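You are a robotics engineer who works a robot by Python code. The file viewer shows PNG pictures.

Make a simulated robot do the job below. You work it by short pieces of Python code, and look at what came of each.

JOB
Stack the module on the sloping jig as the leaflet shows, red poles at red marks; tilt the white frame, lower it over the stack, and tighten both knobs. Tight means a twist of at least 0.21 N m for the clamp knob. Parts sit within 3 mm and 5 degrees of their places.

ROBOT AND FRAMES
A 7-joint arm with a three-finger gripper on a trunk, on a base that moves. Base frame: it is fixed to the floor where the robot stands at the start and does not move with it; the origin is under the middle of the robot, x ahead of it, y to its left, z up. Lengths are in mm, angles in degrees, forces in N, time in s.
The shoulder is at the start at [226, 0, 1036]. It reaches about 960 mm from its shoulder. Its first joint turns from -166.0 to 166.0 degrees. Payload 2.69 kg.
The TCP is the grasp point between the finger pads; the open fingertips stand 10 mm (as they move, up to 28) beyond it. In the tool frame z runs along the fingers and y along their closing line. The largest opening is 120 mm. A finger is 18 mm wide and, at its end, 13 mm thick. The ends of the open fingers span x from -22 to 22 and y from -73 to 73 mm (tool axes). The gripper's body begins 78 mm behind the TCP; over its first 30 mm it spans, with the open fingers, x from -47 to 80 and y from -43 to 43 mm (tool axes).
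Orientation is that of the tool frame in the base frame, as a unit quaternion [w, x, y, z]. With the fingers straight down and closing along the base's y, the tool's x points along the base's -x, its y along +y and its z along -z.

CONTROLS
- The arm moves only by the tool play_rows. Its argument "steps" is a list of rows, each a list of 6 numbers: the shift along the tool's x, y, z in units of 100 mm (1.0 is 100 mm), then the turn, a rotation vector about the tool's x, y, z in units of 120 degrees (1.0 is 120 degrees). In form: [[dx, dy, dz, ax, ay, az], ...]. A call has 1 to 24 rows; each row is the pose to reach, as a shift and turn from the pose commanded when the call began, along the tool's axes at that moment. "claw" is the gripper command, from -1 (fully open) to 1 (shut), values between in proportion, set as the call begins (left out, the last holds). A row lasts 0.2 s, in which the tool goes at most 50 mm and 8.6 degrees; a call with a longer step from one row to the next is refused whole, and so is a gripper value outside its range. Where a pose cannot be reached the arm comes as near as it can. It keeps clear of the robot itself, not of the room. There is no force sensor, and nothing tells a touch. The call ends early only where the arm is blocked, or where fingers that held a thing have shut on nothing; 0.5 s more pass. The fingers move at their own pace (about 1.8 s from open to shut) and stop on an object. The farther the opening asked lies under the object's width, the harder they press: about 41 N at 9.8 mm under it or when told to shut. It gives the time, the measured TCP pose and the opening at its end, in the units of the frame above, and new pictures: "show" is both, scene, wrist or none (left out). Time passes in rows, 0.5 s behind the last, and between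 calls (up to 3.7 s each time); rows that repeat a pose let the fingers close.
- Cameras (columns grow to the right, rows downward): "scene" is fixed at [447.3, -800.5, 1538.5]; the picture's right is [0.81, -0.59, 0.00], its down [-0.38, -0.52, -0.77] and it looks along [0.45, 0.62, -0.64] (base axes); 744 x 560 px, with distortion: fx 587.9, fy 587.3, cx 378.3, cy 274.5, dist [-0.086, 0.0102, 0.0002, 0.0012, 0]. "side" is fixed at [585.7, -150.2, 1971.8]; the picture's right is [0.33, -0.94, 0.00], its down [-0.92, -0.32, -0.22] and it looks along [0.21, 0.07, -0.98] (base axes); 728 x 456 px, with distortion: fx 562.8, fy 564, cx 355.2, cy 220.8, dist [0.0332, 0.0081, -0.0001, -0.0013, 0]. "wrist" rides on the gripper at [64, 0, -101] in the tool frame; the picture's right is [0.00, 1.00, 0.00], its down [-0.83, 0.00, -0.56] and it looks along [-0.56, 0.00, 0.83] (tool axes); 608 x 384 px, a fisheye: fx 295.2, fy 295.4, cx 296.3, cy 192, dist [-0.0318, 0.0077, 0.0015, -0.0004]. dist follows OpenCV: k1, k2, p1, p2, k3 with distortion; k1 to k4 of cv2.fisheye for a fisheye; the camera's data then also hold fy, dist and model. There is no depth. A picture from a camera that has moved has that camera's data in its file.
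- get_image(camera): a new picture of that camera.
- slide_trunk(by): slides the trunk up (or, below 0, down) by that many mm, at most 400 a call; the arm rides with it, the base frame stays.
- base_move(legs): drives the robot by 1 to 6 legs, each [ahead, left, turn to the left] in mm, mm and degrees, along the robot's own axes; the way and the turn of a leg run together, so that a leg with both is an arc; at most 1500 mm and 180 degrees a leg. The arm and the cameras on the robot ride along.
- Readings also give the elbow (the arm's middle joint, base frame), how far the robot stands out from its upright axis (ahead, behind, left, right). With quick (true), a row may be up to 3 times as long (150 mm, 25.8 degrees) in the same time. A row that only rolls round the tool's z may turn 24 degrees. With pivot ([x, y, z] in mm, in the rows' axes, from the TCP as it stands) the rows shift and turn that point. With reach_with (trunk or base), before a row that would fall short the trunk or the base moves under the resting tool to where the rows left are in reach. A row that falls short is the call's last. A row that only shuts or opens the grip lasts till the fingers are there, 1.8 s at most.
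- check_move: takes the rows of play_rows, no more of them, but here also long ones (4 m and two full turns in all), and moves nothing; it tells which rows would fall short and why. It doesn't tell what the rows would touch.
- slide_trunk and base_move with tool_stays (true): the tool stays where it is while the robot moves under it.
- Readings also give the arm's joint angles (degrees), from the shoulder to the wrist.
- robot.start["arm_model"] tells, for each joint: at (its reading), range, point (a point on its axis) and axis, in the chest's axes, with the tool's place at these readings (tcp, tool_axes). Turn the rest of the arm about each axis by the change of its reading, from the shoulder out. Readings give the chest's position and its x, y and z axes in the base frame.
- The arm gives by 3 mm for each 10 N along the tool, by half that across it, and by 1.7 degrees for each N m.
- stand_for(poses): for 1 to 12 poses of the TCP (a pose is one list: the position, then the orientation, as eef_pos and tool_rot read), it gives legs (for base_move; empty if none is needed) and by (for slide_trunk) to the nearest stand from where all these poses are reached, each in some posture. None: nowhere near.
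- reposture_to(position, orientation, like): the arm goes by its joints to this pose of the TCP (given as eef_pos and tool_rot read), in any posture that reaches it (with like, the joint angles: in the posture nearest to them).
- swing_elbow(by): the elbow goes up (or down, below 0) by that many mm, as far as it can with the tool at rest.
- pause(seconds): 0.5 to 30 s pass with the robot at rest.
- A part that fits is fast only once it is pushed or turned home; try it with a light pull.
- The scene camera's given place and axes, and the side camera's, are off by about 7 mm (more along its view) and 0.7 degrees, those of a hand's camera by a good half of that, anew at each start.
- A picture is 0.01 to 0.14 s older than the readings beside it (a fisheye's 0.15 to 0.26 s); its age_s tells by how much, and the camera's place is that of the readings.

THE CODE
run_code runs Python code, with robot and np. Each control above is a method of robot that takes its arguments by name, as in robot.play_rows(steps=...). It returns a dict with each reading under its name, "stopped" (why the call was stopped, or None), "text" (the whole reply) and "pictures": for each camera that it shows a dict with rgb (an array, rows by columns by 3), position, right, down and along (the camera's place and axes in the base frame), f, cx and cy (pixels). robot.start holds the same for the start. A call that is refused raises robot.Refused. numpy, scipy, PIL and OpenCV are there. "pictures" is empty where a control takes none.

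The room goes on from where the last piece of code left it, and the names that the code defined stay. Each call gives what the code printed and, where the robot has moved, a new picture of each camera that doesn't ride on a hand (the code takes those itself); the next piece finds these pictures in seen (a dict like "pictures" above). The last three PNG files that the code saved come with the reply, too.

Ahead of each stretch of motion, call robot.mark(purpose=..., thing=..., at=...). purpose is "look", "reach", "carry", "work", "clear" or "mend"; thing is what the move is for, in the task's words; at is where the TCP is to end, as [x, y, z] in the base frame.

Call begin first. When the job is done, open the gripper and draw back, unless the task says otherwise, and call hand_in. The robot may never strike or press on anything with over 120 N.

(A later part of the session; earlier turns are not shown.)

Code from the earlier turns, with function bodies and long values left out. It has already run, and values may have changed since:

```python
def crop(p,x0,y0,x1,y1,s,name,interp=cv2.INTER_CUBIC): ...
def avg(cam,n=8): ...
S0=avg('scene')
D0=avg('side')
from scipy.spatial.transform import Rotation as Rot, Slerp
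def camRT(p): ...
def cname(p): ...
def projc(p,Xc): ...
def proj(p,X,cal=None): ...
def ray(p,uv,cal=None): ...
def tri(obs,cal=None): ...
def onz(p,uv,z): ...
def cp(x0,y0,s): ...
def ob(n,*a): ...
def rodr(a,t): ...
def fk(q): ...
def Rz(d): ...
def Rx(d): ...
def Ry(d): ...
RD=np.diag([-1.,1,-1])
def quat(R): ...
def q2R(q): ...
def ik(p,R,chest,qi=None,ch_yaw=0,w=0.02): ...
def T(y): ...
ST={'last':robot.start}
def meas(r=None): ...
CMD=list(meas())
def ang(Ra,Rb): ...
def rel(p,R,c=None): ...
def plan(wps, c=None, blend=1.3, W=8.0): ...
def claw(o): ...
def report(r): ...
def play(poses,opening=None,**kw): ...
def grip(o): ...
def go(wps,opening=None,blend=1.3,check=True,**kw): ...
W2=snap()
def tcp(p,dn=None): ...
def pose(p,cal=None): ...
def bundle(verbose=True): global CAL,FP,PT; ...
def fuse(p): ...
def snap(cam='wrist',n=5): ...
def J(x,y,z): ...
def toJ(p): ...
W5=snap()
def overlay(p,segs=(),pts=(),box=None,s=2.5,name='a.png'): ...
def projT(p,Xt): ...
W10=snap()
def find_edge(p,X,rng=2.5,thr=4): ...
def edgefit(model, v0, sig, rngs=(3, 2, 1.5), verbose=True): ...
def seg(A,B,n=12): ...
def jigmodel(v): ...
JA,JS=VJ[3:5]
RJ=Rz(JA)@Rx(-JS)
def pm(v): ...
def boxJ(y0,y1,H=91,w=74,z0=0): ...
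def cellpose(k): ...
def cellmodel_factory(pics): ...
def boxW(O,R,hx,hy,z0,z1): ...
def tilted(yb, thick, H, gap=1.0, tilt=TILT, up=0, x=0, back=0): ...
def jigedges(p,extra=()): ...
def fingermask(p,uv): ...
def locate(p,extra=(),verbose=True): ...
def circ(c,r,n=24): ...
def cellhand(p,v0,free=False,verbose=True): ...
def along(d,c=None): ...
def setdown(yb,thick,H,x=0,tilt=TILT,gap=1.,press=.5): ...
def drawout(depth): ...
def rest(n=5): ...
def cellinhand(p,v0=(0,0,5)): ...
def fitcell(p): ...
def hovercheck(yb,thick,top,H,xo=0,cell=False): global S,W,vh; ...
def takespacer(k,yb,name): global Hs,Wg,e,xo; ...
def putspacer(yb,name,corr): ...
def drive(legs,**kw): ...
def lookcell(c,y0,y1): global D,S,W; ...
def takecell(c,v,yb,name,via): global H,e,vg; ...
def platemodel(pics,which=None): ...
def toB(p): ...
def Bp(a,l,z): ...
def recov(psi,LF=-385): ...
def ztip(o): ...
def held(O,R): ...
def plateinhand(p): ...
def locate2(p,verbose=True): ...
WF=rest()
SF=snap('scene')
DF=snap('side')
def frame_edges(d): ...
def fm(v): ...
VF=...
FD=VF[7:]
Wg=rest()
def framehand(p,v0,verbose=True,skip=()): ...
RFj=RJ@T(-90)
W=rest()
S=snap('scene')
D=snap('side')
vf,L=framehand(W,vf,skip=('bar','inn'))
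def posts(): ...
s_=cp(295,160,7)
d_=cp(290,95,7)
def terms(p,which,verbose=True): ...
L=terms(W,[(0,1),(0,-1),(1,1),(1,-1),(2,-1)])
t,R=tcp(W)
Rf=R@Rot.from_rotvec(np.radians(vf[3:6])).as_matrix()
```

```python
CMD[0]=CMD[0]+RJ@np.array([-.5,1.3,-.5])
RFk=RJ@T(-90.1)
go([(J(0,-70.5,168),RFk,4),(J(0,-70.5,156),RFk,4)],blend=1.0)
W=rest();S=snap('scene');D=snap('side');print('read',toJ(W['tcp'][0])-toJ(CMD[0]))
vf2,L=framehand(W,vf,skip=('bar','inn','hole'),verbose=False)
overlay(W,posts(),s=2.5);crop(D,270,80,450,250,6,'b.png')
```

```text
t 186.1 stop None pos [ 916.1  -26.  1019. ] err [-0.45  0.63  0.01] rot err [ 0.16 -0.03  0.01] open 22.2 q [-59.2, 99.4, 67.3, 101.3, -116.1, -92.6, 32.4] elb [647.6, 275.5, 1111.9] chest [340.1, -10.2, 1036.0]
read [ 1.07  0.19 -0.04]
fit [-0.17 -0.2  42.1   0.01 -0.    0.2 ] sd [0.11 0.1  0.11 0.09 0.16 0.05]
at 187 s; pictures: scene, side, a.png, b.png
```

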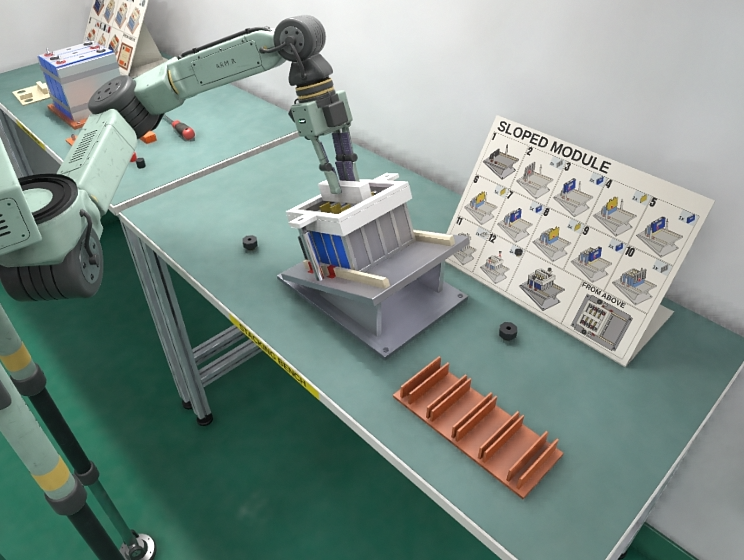

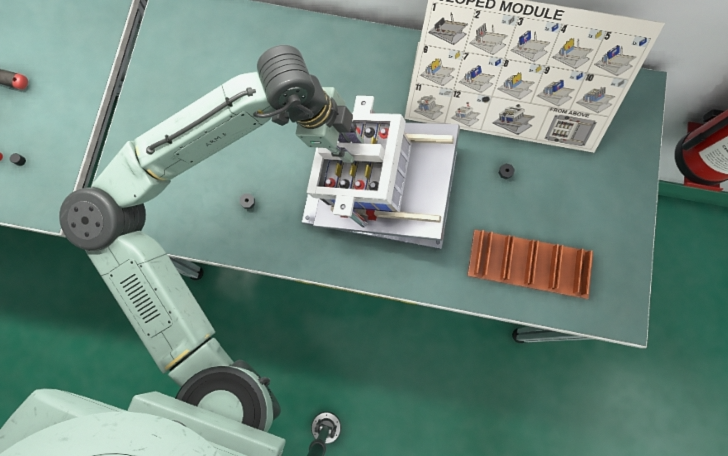

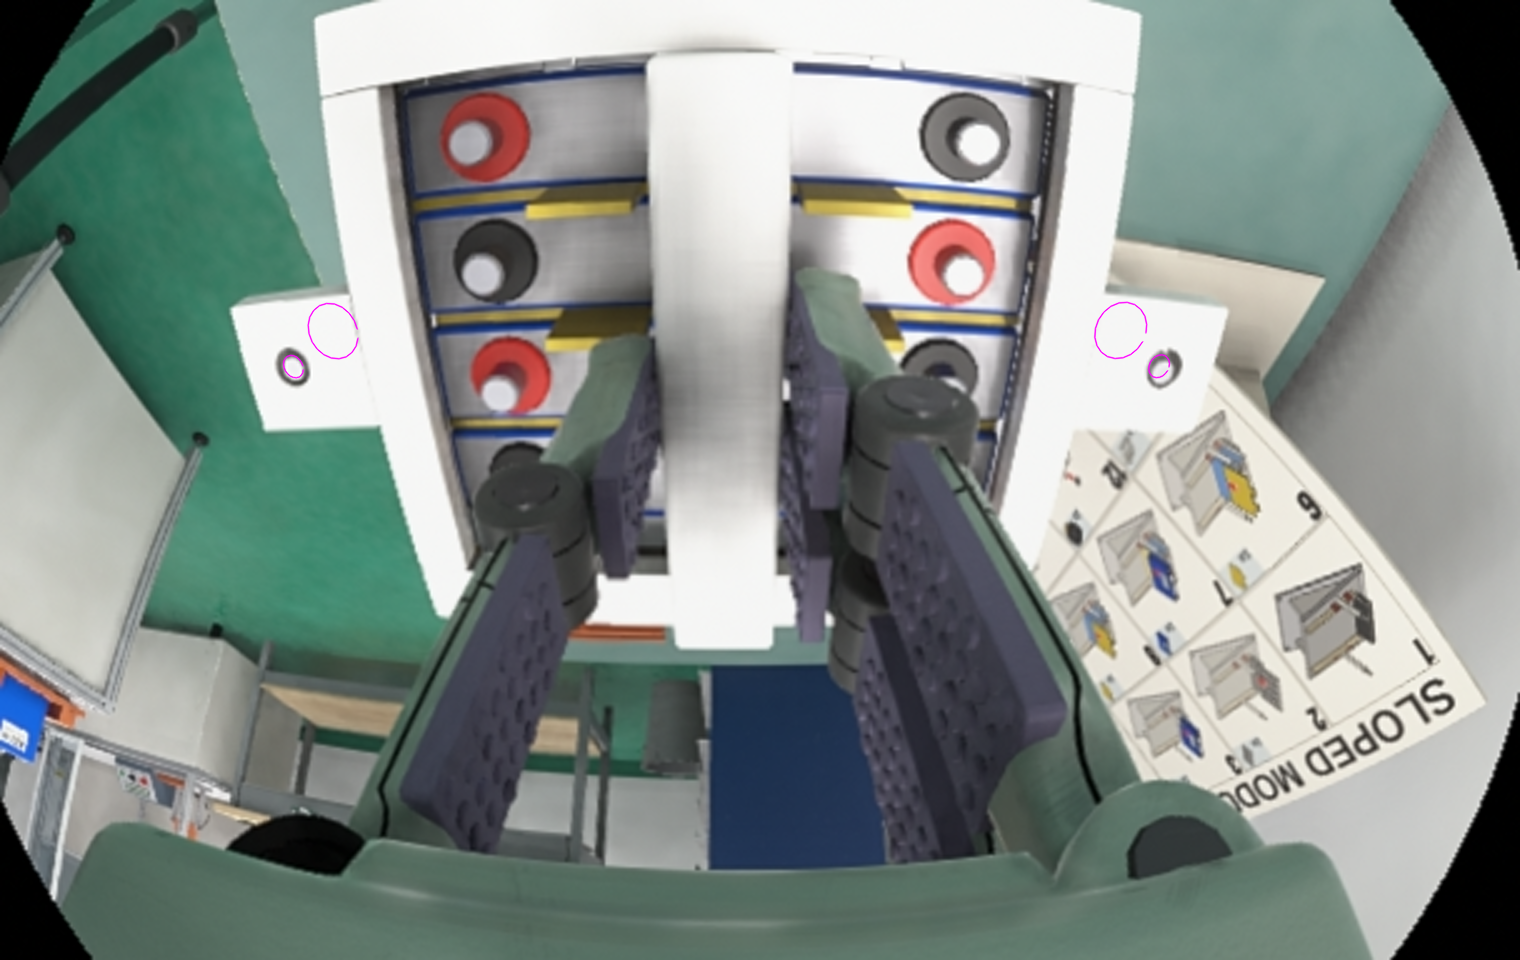

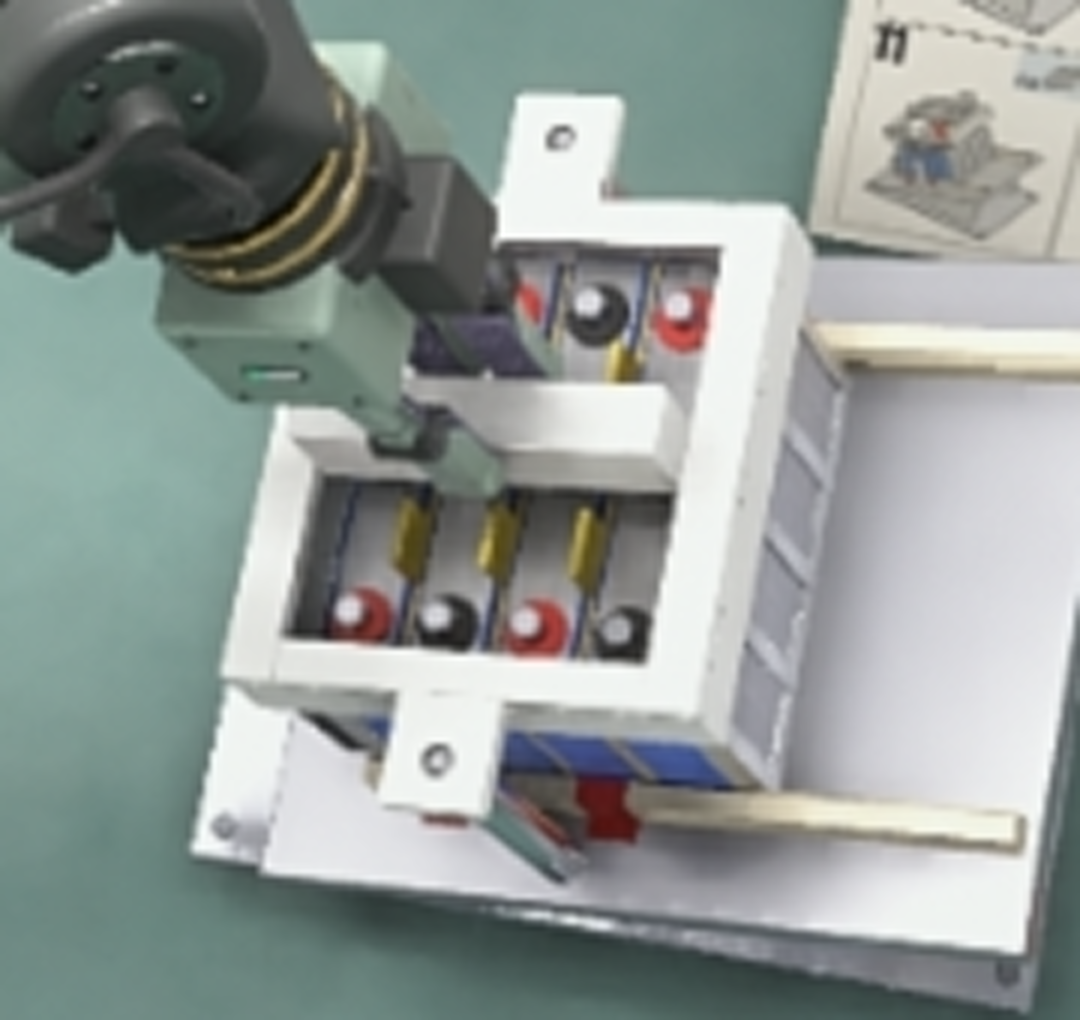

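```python
go([(J(0,-70.5,144),RFk,6),(J(0,-70.5,138.5),RFk,3)],blend=1.0)
W=rest();S=snap('scene');D=snap('side');print('tcp',toJ(W['tcp'][0]))
vf2,L=framehand(W,vf,skip=('bar','inn','hole'),verbose=False)
L=terms(W,[(0,1),(0,-1),(1,1),(1,-1),(2,-1)],False);print(toJ(tcp(W)[0]))
overlay(W,[],s=2.5);crop(S,270,130,450,300,6,'b.png')
```

```text
t 187.9 stop None pos [ 917.5  -32.3 1005.4] err [-0.01  0.49  2.76] rot err [ 0.01 -0.2   0.04] open 22.2 q [-59.0, 98.0, 68.3, 102.5, -114.8, -91.4, 31.9] elb [654.2, 278.2, 1098.9] chest [339.6, -10.0, 1036.2]
tcp [  1.39 -70.65 140.82]
fit [-0.12 -0.15 42.16  0.1  -0.02  0.2 ] sd [0.12 0.1  0.11 0.09 0.16 0.06]
fit [-1.13  0.98  0.95 -0.02  0.03  0.43 53.03 10.6 ] sd [0.12 0.16 0.21 0.09 0.09 0.07 0.1  0.03]
[  0.42 -69.93 142.12]
at 188 s; pictures: scene, side, a.png, b.png
```

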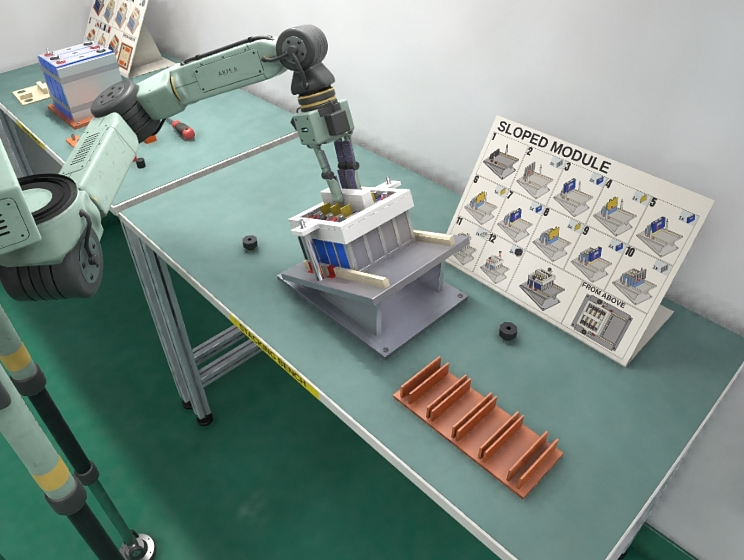

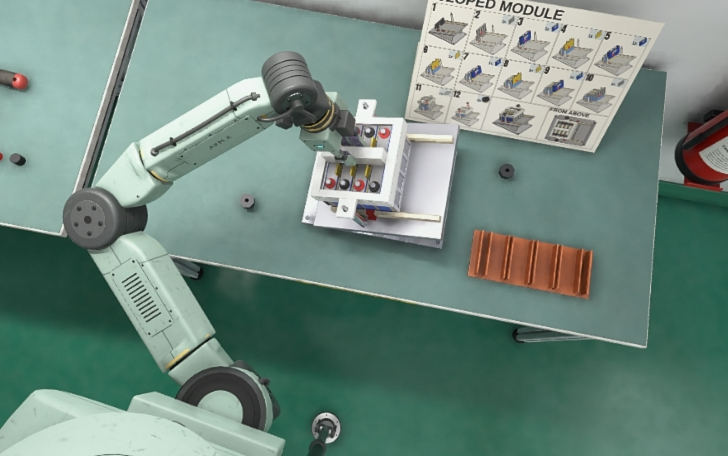

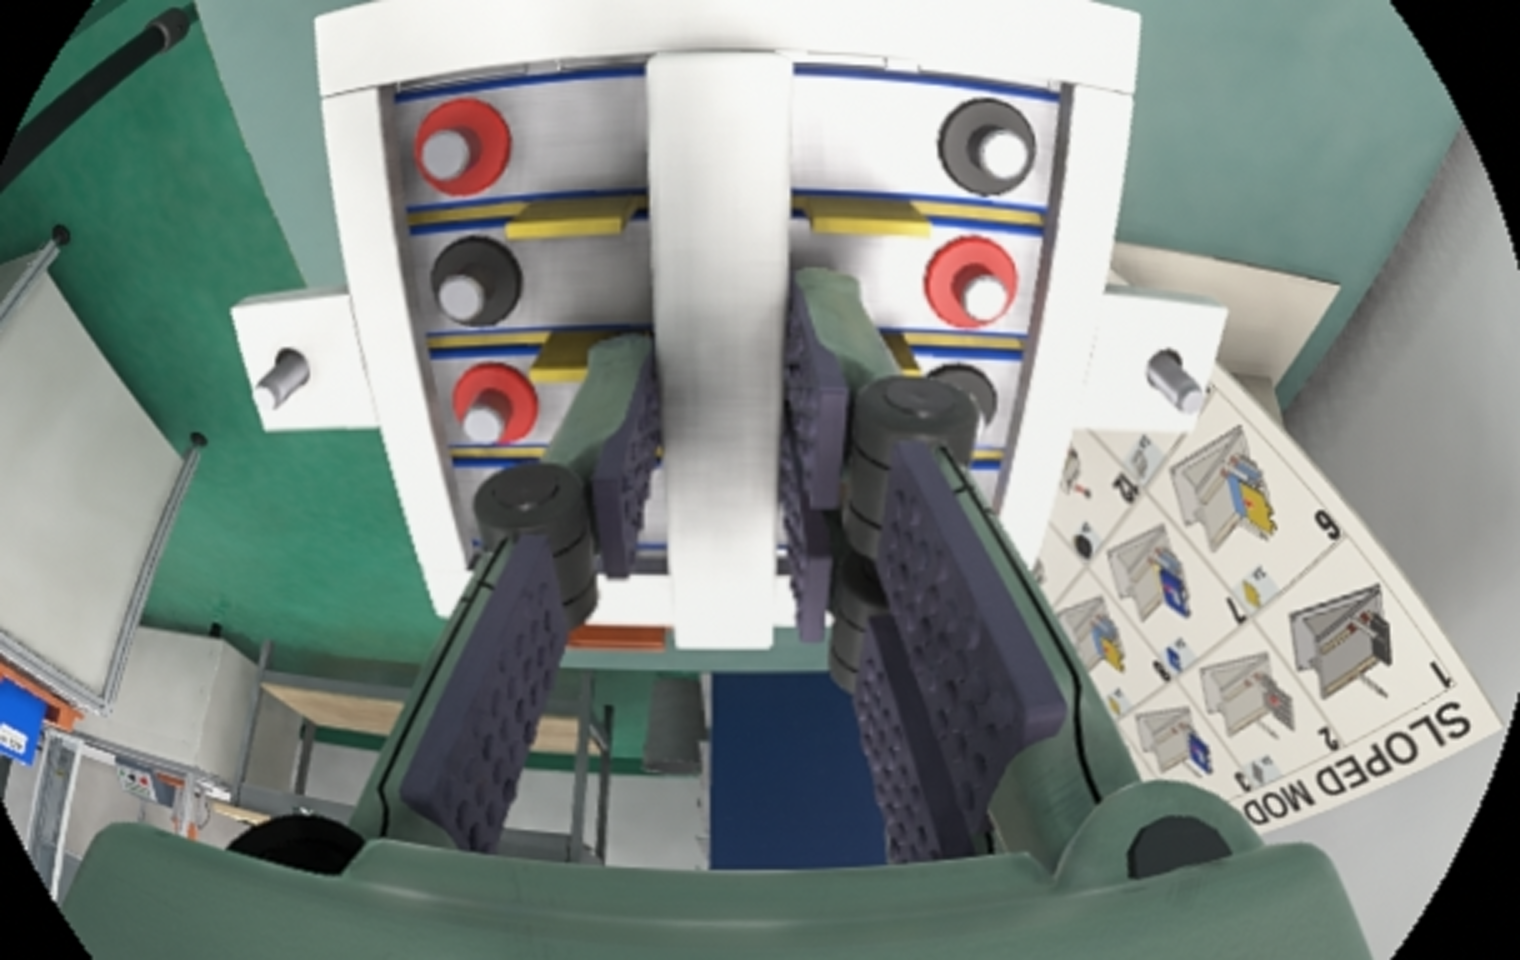

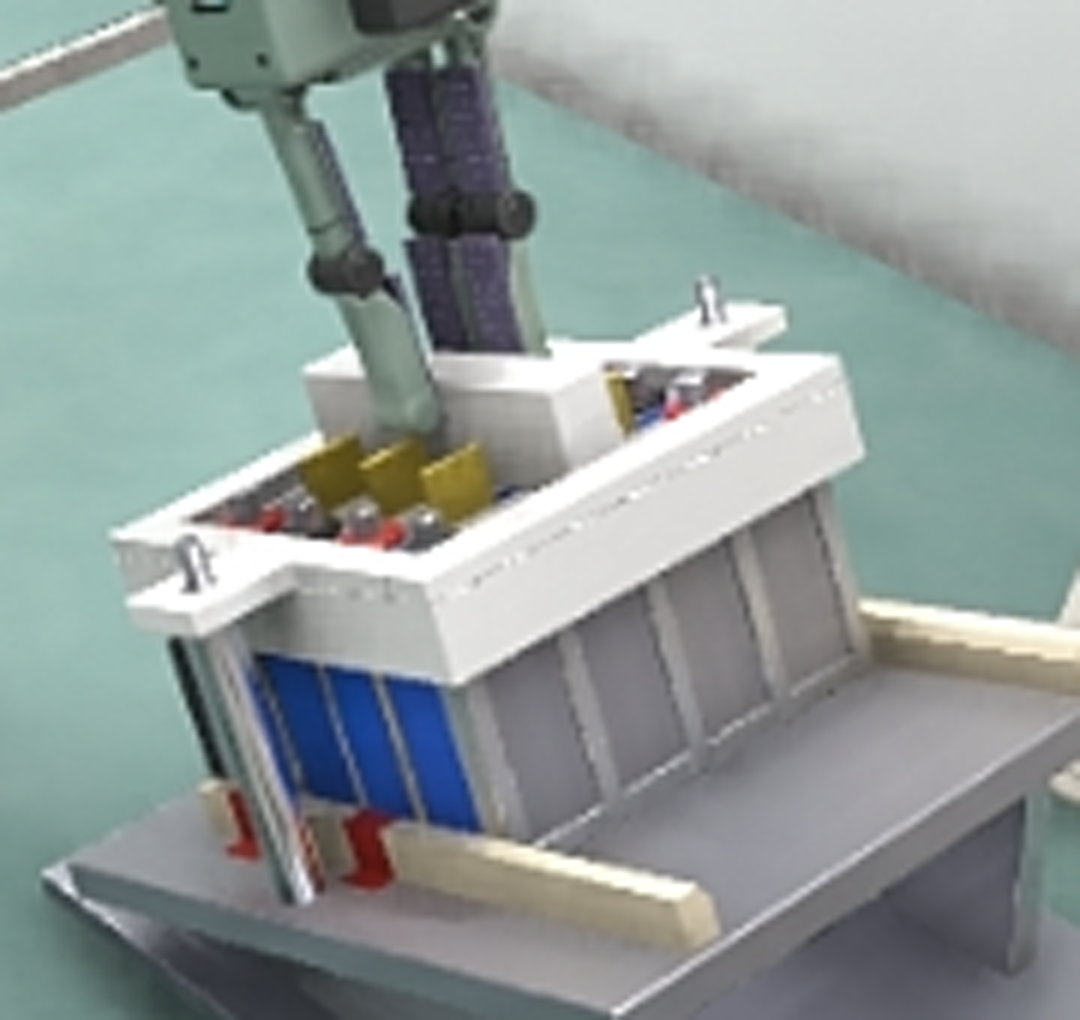

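```python
Wseat=W
f=cp(0,0,2.5)
for nm,p,uvs,k in [('k1',W10,[(1357,68),(1372,42),(1398,41),(1422,62),(1430,100),(1416,130),(1385,131),(1360,103)],'k1'),('k2',W5,None,'k2')]:
    if uvs is None: c=cp(40,0,5);uv=[c(*u) for u in [(918,858),(918,893),(945,922),(987,925),(1020,902),(1022,866),(992,836),(952,834)]]
    else: uv=[f(*u) for u in uvs]
    X=np.array([onz(p,u,PT[k][2]) for u in uv]);d=X-X.mean(0);an=np.degrees(np.angle(np.exp(8j*np.arctan2(d[:,1],d[:,0])).mean()))/8
    print(nm,PT[k],X.mean(0),np.hypot(d[:,0],d[:,1]),an)
    globals()['an_'+nm]=an
def octa(r,an,n=4):
    V=[np.array([r*np.cos(np.radians(an+45*i)),r*np.sin(np.radians(an+45*i)),0]) for i in range(9)]
    return [seg(.75*V[i]+.25*V[i+1],.25*V[i]+.75*V[i+1],n) for i in range(8)]
def knobfit(pics,v0,sig=(1.5,1.5,1,6,1,.7)):
    def m(v):return [(n,p,v[:3]+X) for n,p in pics for X in octa(v[4],v[3])+[circ((0,0,0),v[5],12)]]
    return edgefit(m,v0,sig,rngs=(2,1.5),verbose=False),m
K1,m1=knobfit([('a',W10),('b',WF),('c',D0),('d',S0)],np.r_[PT['k1'],an_k1,16,4.2])
K2,m2=knobfit([('a',W5),('b',W2),('c',D0),('d',S0)],np.r_[PT['k2'],an_k2,16,4.2])
robot.mark(purpose='clear',thing='white frame',at=list(J(0,-70.5,185)))
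grip(34)
y1=K1[3]+22.5;y1=y1-45*np.round((y1-10)/45);print(y1)
robot.mark(purpose='reach',thing='first clamp knob',at=[K1[0],K1[1],836])
go([(J(0,-70.5,178),RFk,22),([850,90,1010],Rz(JA)@Rx(-8)@T(-40)),([K1[0]+2,K1[1]-3,930],T(y1-8)),([K1[0],K1[1],872],T(y1),25)],opening=46,blend=1.6)
W=rest();S=snap('scene');D=snap('side');print(W['tcp'][0]-CMD[0]);SFr,DFr=S,D
overlay(W,[X for n,p,X in m1(K1) if n=='a'],box=(200,60,400,260),s=6);crop(S,270,150,450,300,6,'b.png')
```

```text
k1 [801.23 154.09 819.97] [800.6  153.67 819.97] [14.64 14.91 14.97 15.45 15.47 16.42 16.23 15.77] 7.48450412235937
k2 [1048.73 -346.41  820.17] [1048.63 -346.15  820.17] [15.22 15.6  15.97 14.86 15.26 15.83 15.7  14.59] -21.425114791439587
fit [801.08 153.2  821.23  -0.82  16.03   3.86] sd [0.08 0.07 0.1  1.54 0.07 0.11]
fit [1048.37 -346.15  820.67  -22.1    16.05    3.61] sd [0.19 0.08 0.24 1.73 0.08 0.11]
t 188.9 stop None pos [ 919.1  -33.3 1003.7] err [ 1.59 -0.51  1.06] rot err [ 0.19 -0.2   0.08] open 33.7 q [-58.8, 97.9, 68.4, 102.6, -114.6, -91.3, 31.8] elb [653.9, 279.5, 1098.7] chest [339.8, -10.2, 1036.0]
21.68244177329273
t 192.9 stop None pos [802.2 152.9 873.5] err [ 1.12 -0.3   1.5 ] rot err [-0.02  0.11  0.12] open 45.6 q [-87.6, 106.1, 86.9, 123.4, -105.2, -83.8, -57.0] elb [491.6, 333.3, 1136.0] chest [339.9, -10.2, 1036.0]
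[ 1.49 -1.02  0.52]
at 193 s; pictures: scene, side, a.png, b.png
```

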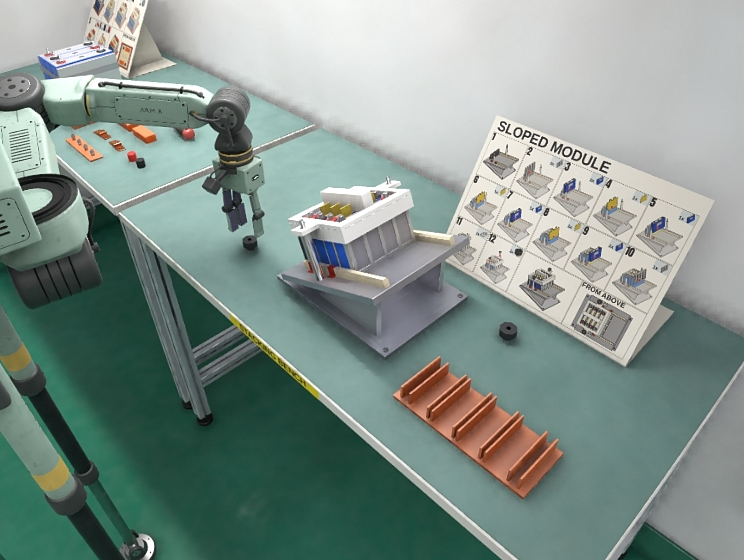

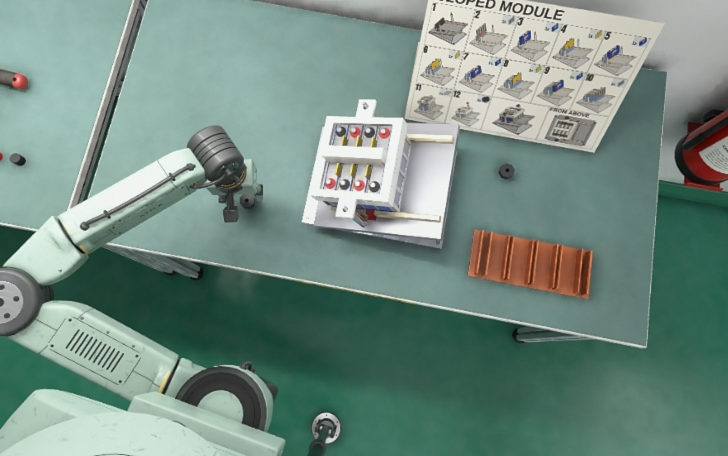

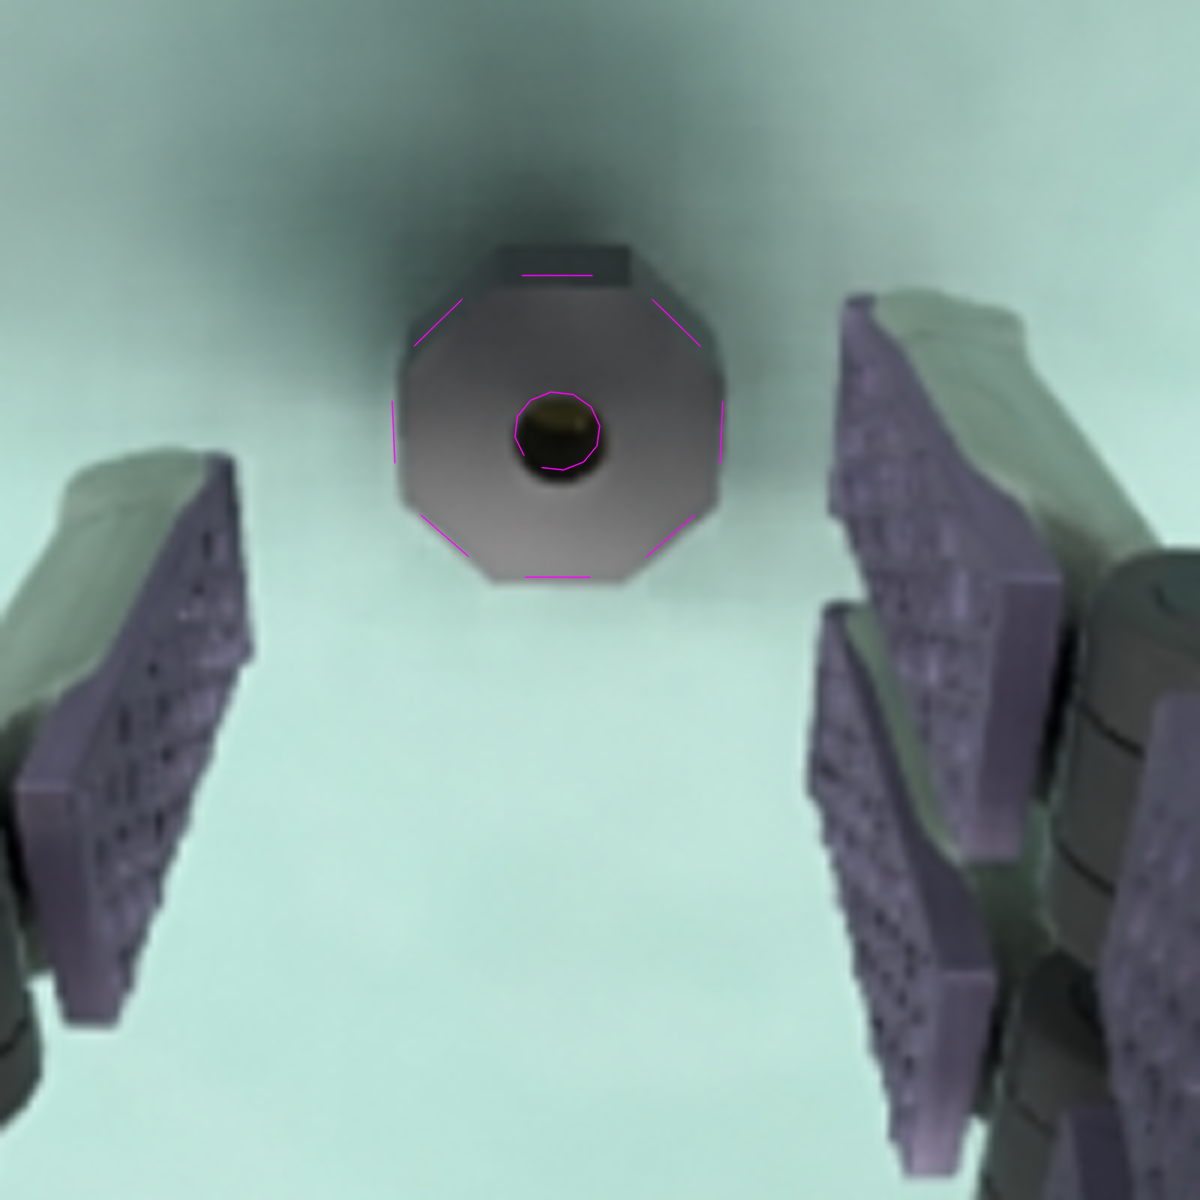

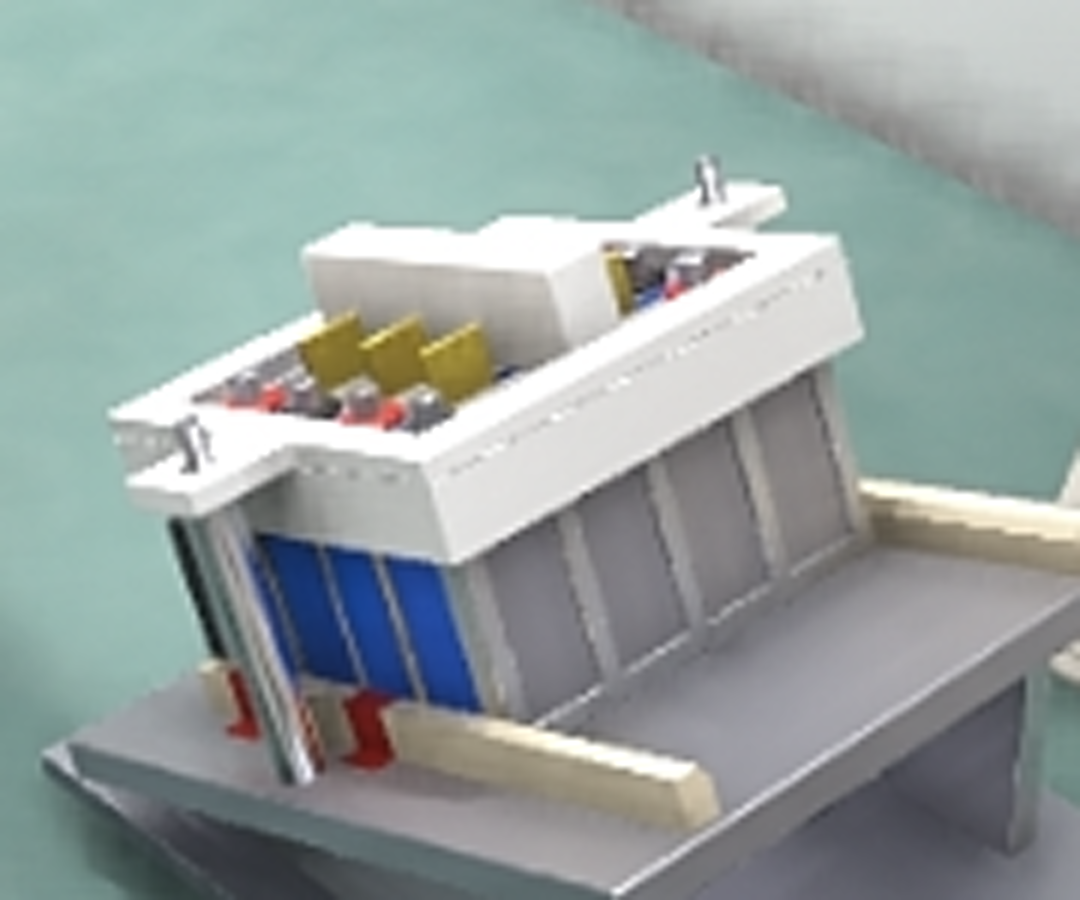

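```python
def knobhand(p,v0=(0,0,14,0),sig=(2,1,1.5,5),rngs=(4,2,1.5),sides=range(8)):
    t,R=tcp(p)
    def m(v):return [('k',p,t+(v[:3]+X)@R.T) for X in [octa(16,22.5+v[3])[i] for i in sides]+[circ((0,0,0),4.2,12)]]
    v=edgefit(m,np.array(v0,float),sig,rngs=rngs,verbose=False);return v,m(v)
t,R=W['tcp'];v,_=knobhand(W,np.r_[R.T@(K1[:3]-[0,0,.5]-t),0],(2,2,.4,5))
g=t+R@v[:3];print(g);CMD[0]=CMD[0]+.6*(t-CMD[0])
go([([g[0],g[1],835],T(y1-v[3]),18)],opening=40,blend=1.8)
grip(0)
Wk=rest();vk,L=knobhand(Wk,sides=[0,2,3,4,6,7]);print(Wk['tcp'][0])
overlay(Wk,[X for n,p,X in L],box=(200,60,400,260),s=5)
PN=np.array([-102.2,-70.8,0]);PF=np.array([103.8,-71.0,0])
def onpost(P,z,yaw,vk=(0,0)):
    R=RJ@T(yaw);return J(P[0],P[1],z)-R@np.r_[vk[:2],0],R
q=np.array(ST['last']['joint angles'])
for yw in(60,90,100):print(yw,ik(*onpost(PN,155,yw),np.array(ST['last']['chest position']),q)[0])
```

```text
fit [-0.22  1.78 51.82  1.19] sd [0.15 0.06 0.31 1.21]
[802.04 153.87 820.7 ]
t 194.6 stop None pos [801.6 153.7 835.8] err [-0.44 -0.17  0.8 ] rot err [-0.02  0.11 -0.12] open 39.6 q [-87.0, 104.1, 91.7, 124.3, -100.9, -80.8, -56.9] elb [494.9, 337.4, 1121.4] chest [340.2, -11.6, 1034.9]
t 195.6 stop None pos [801.5 153.8 835.8] err [-0.54 -0.07  0.8 ] rot err [-0.02  0.11  0.1 ] open 29.5 q [-87.0, 104.0, 91.6, 124.3, -100.9, -80.9, -56.7] elb [496.1, 336.8, 1120.5] chest [340.2, -11.6, 1034.8]
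fit [ 0.09 -0.1  14.57 -0.46] sd [0.19 0.06 0.33 1.13]
[802.21 153.08 835.88]
60 [ -68.95   99.04   61.64  120.42 -121.42  -89.69 -127.84]
90 [ -71.53  103.99   64.31  120.42 -124.74  -85.03 -154.8 ]
100 [ -73.89  108.96   66.77  120.42 -128.28  -80.64 -161.53]
at 196 s; pictures: scene, side, a.png
```

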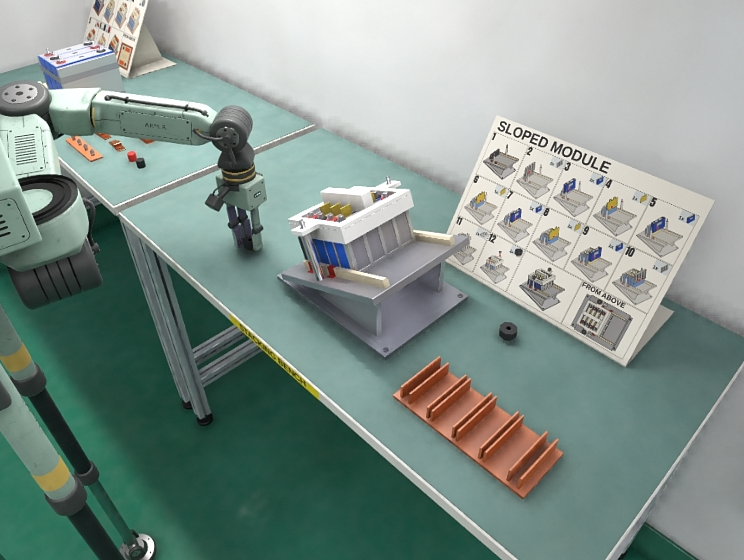

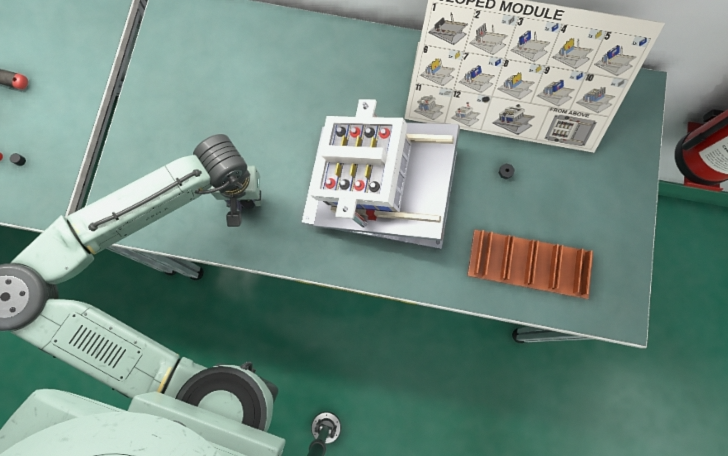

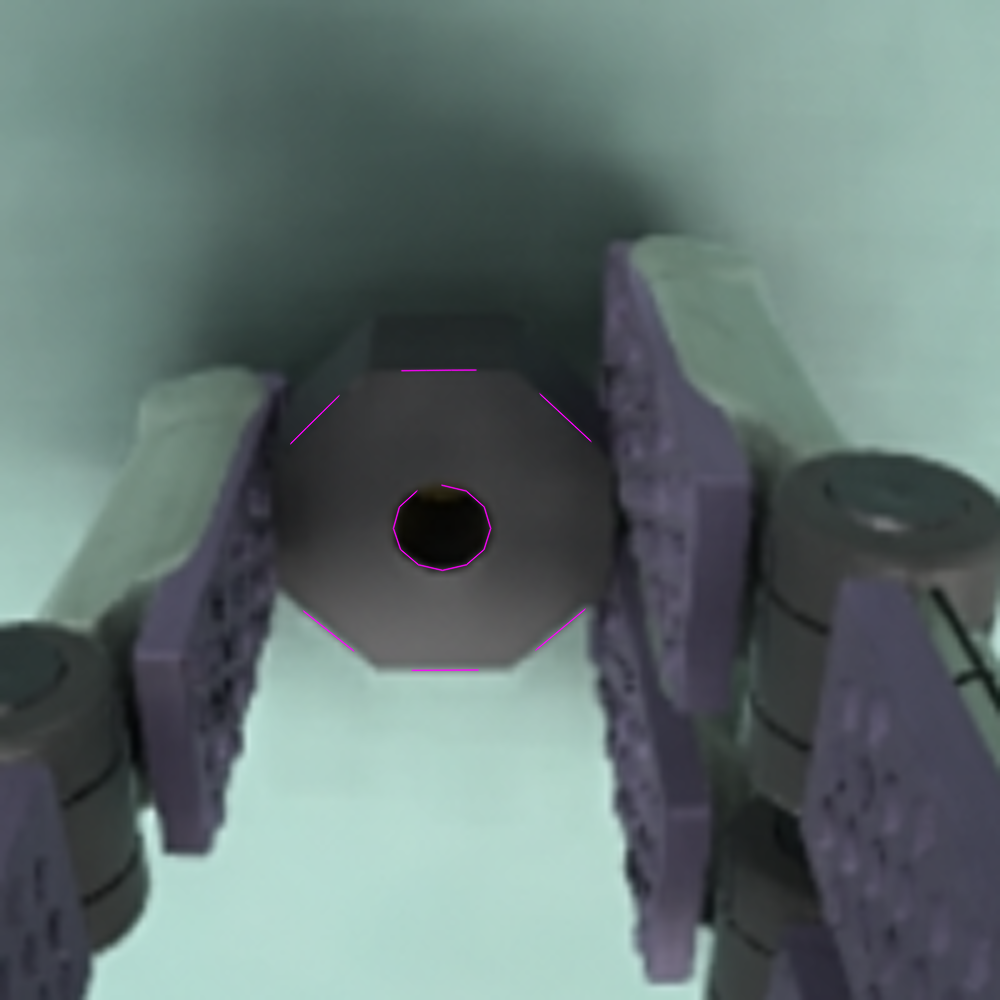

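```python
Y0=90
robot.mark(purpose='carry',thing='first clamp knob',at=list(onpost(PN,147,Y0)[0]))
go([([g[0],g[1],870],T(y1),22),([806,100,985],Rz(JA)@Rx(-10)@T(55),38),(*onpost(PN,182,Y0-3),34),(*onpost(PN,156.5,Y0),14)],blend=1.6)
W=rest();S=snap('scene');D=snap('side');print('read',toJ(W['tcp'][0])-toJ(CMD[0]))
E=frame_edges(FD)
def FJ(X,v): return np.array([J(*(v[:3]+Rz(-90+v[3])@x)) for x in X])
def ffix(v):
    return [(n+k,p,FJ(E[k],v)) for n,p,ks in [('D',DFr,['earoL','earfL','earnL','outnL','innL','innR','earfR','infL','infR']),('S',SFr,['earnL','earnR','outnR'])] for k in ks]
VFJ=edgefit(ffix,np.array([.6,-70.6,99,0]),[1,1,.3,.3],rngs=(1.5,1.2))
overlay(W,[FJ(X,VFJ) for X in E.values()],s=2.5);overlay(S,[np.array([J(*x) for x in circ(PN+[0,0,z],r)]) for z,r in((112.5,3),(119.7,9))],box=(265,170,345,260),s=10,name='b.png')
crop(np.hstack([Wseat['rgb'][110:180,85:155],Wseat['rgb'][110:180,430:500]]),0,0,140,70,10,'c.png')
```

```text
t 199.5 stop None pos [ 814.9  -41.4 1019.5] err [-0.67  0.96 -0.07] rot err [0.07 0.12 0.16] open 29.5 q [-74.1, 108.9, 66.6, 120.7, -128.3, -80.6, -151.5] elb [566.9, 302.0, 1163.9] chest [340.2, -11.2, 1036.6]
read [-0.55  1.1   0.23]
DearoL:8 0.15±0.09; DearfL:6 -0.72±0.28; DearnL:8 0.04±0.10; DoutnL:8 -0.04±0.20; DinnL:8 0.18±0.10; DinnR:8 -0.35±0.09; DearfR:8 0.59±0.34; DinfL:4 -0.05±0.09; DinfR:4 -0.10±0.14; SearnL:8 0.05±0.07; SearnR:7 -0.25±0.28; SoutnR:6 -0.45±0.17
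fit [  0.28 -70.9   99.15   0.04] sd [0.26 0.21 0.21 0.12]
at 200 s; pictures: scene, side, a.png, b.png, c.png
```

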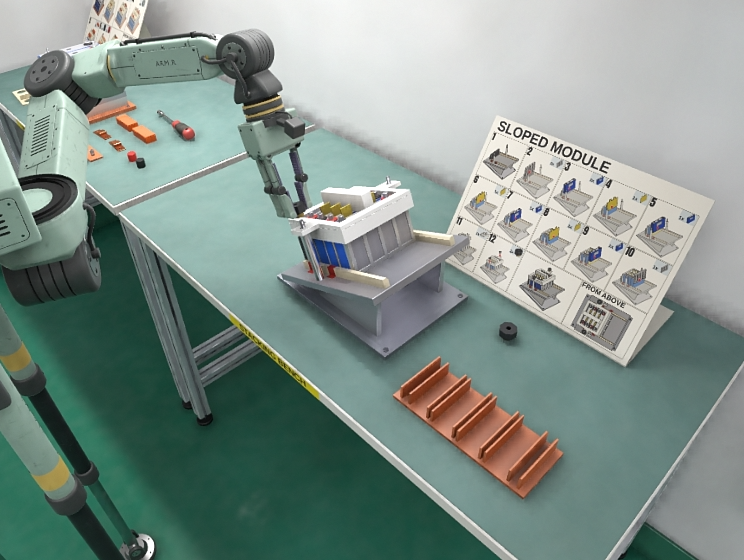

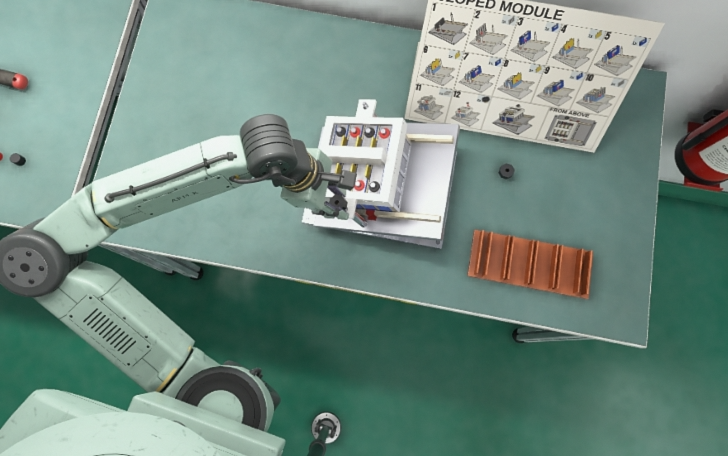

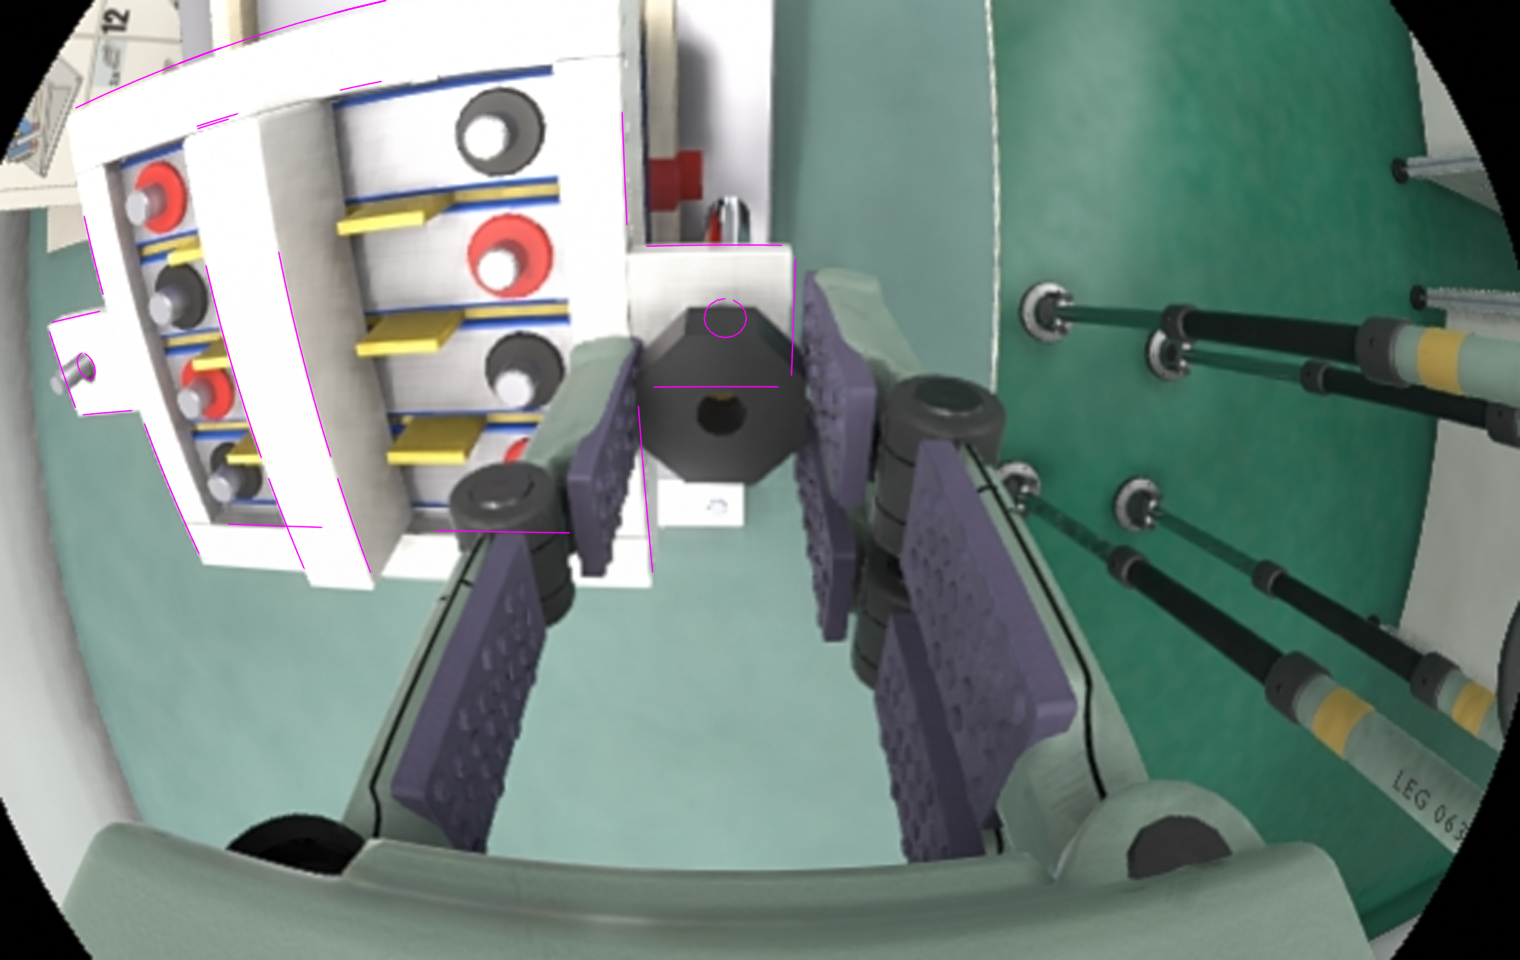

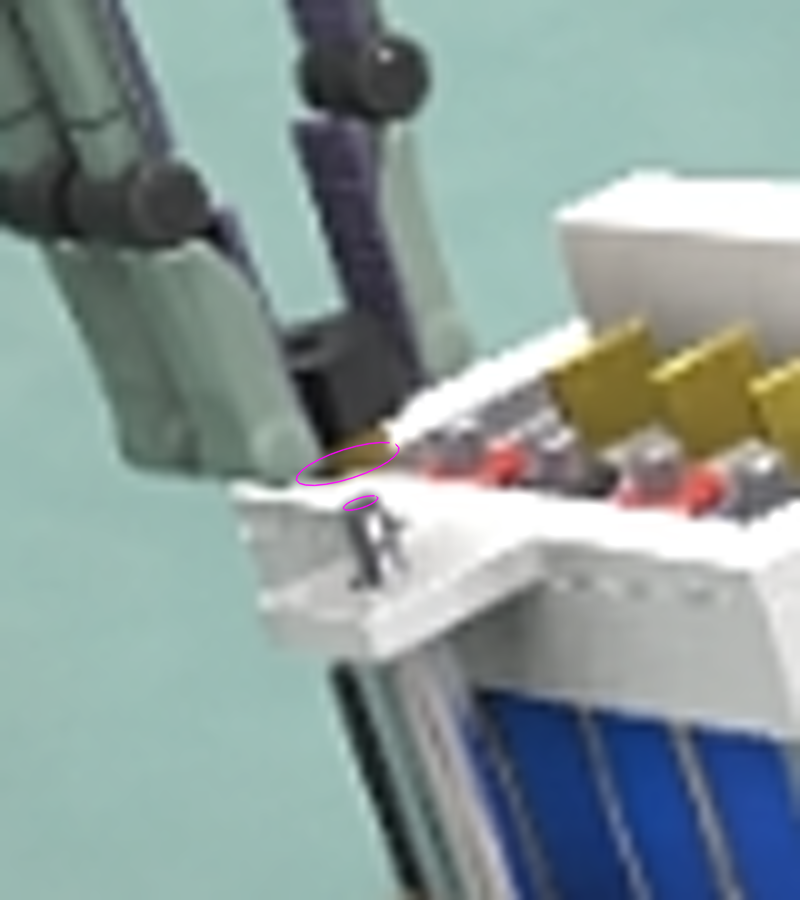

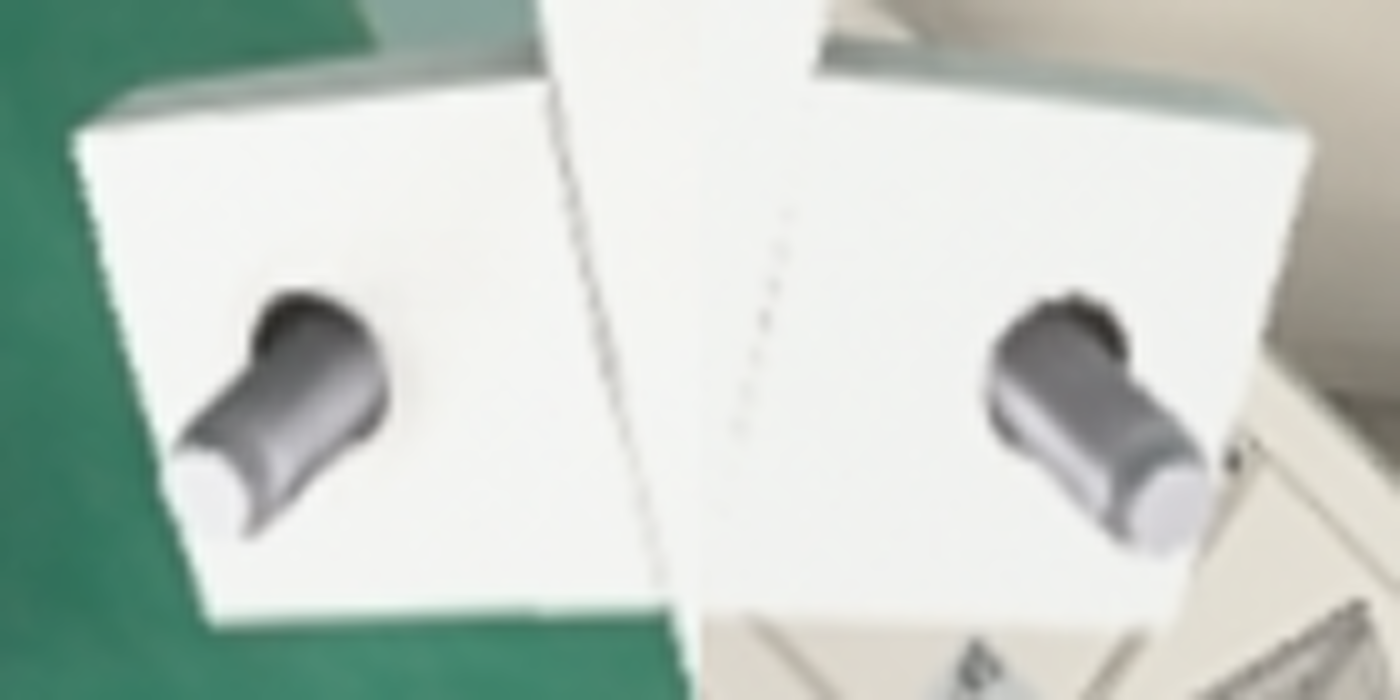

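```python
import inspect
print(CMD, toJ(CMD[0]))
from PIL import Image
Image.fromarray(W['rgb']).resize((1216,768),Image.LANCZOS).save('w.png')
Image.fromarray(S['rgb']).resize((1488,1120),Image.LANCZOS).save('s.png')
Image.fromarray(D['rgb']).resize((1456,912),Image.LANCZOS).save('d.png')
```

```text
[array([ 815.57,  -42.36, 1019.57]), array([[ 0.14, -0.99,  0.05],
       [-0.92, -0.15, -0.35],
       [ 0.36, -0.  , -0.93]])] [-102.2  -70.8  156.5]
at 200 s; pictures: w.png, s.png, d.png
```

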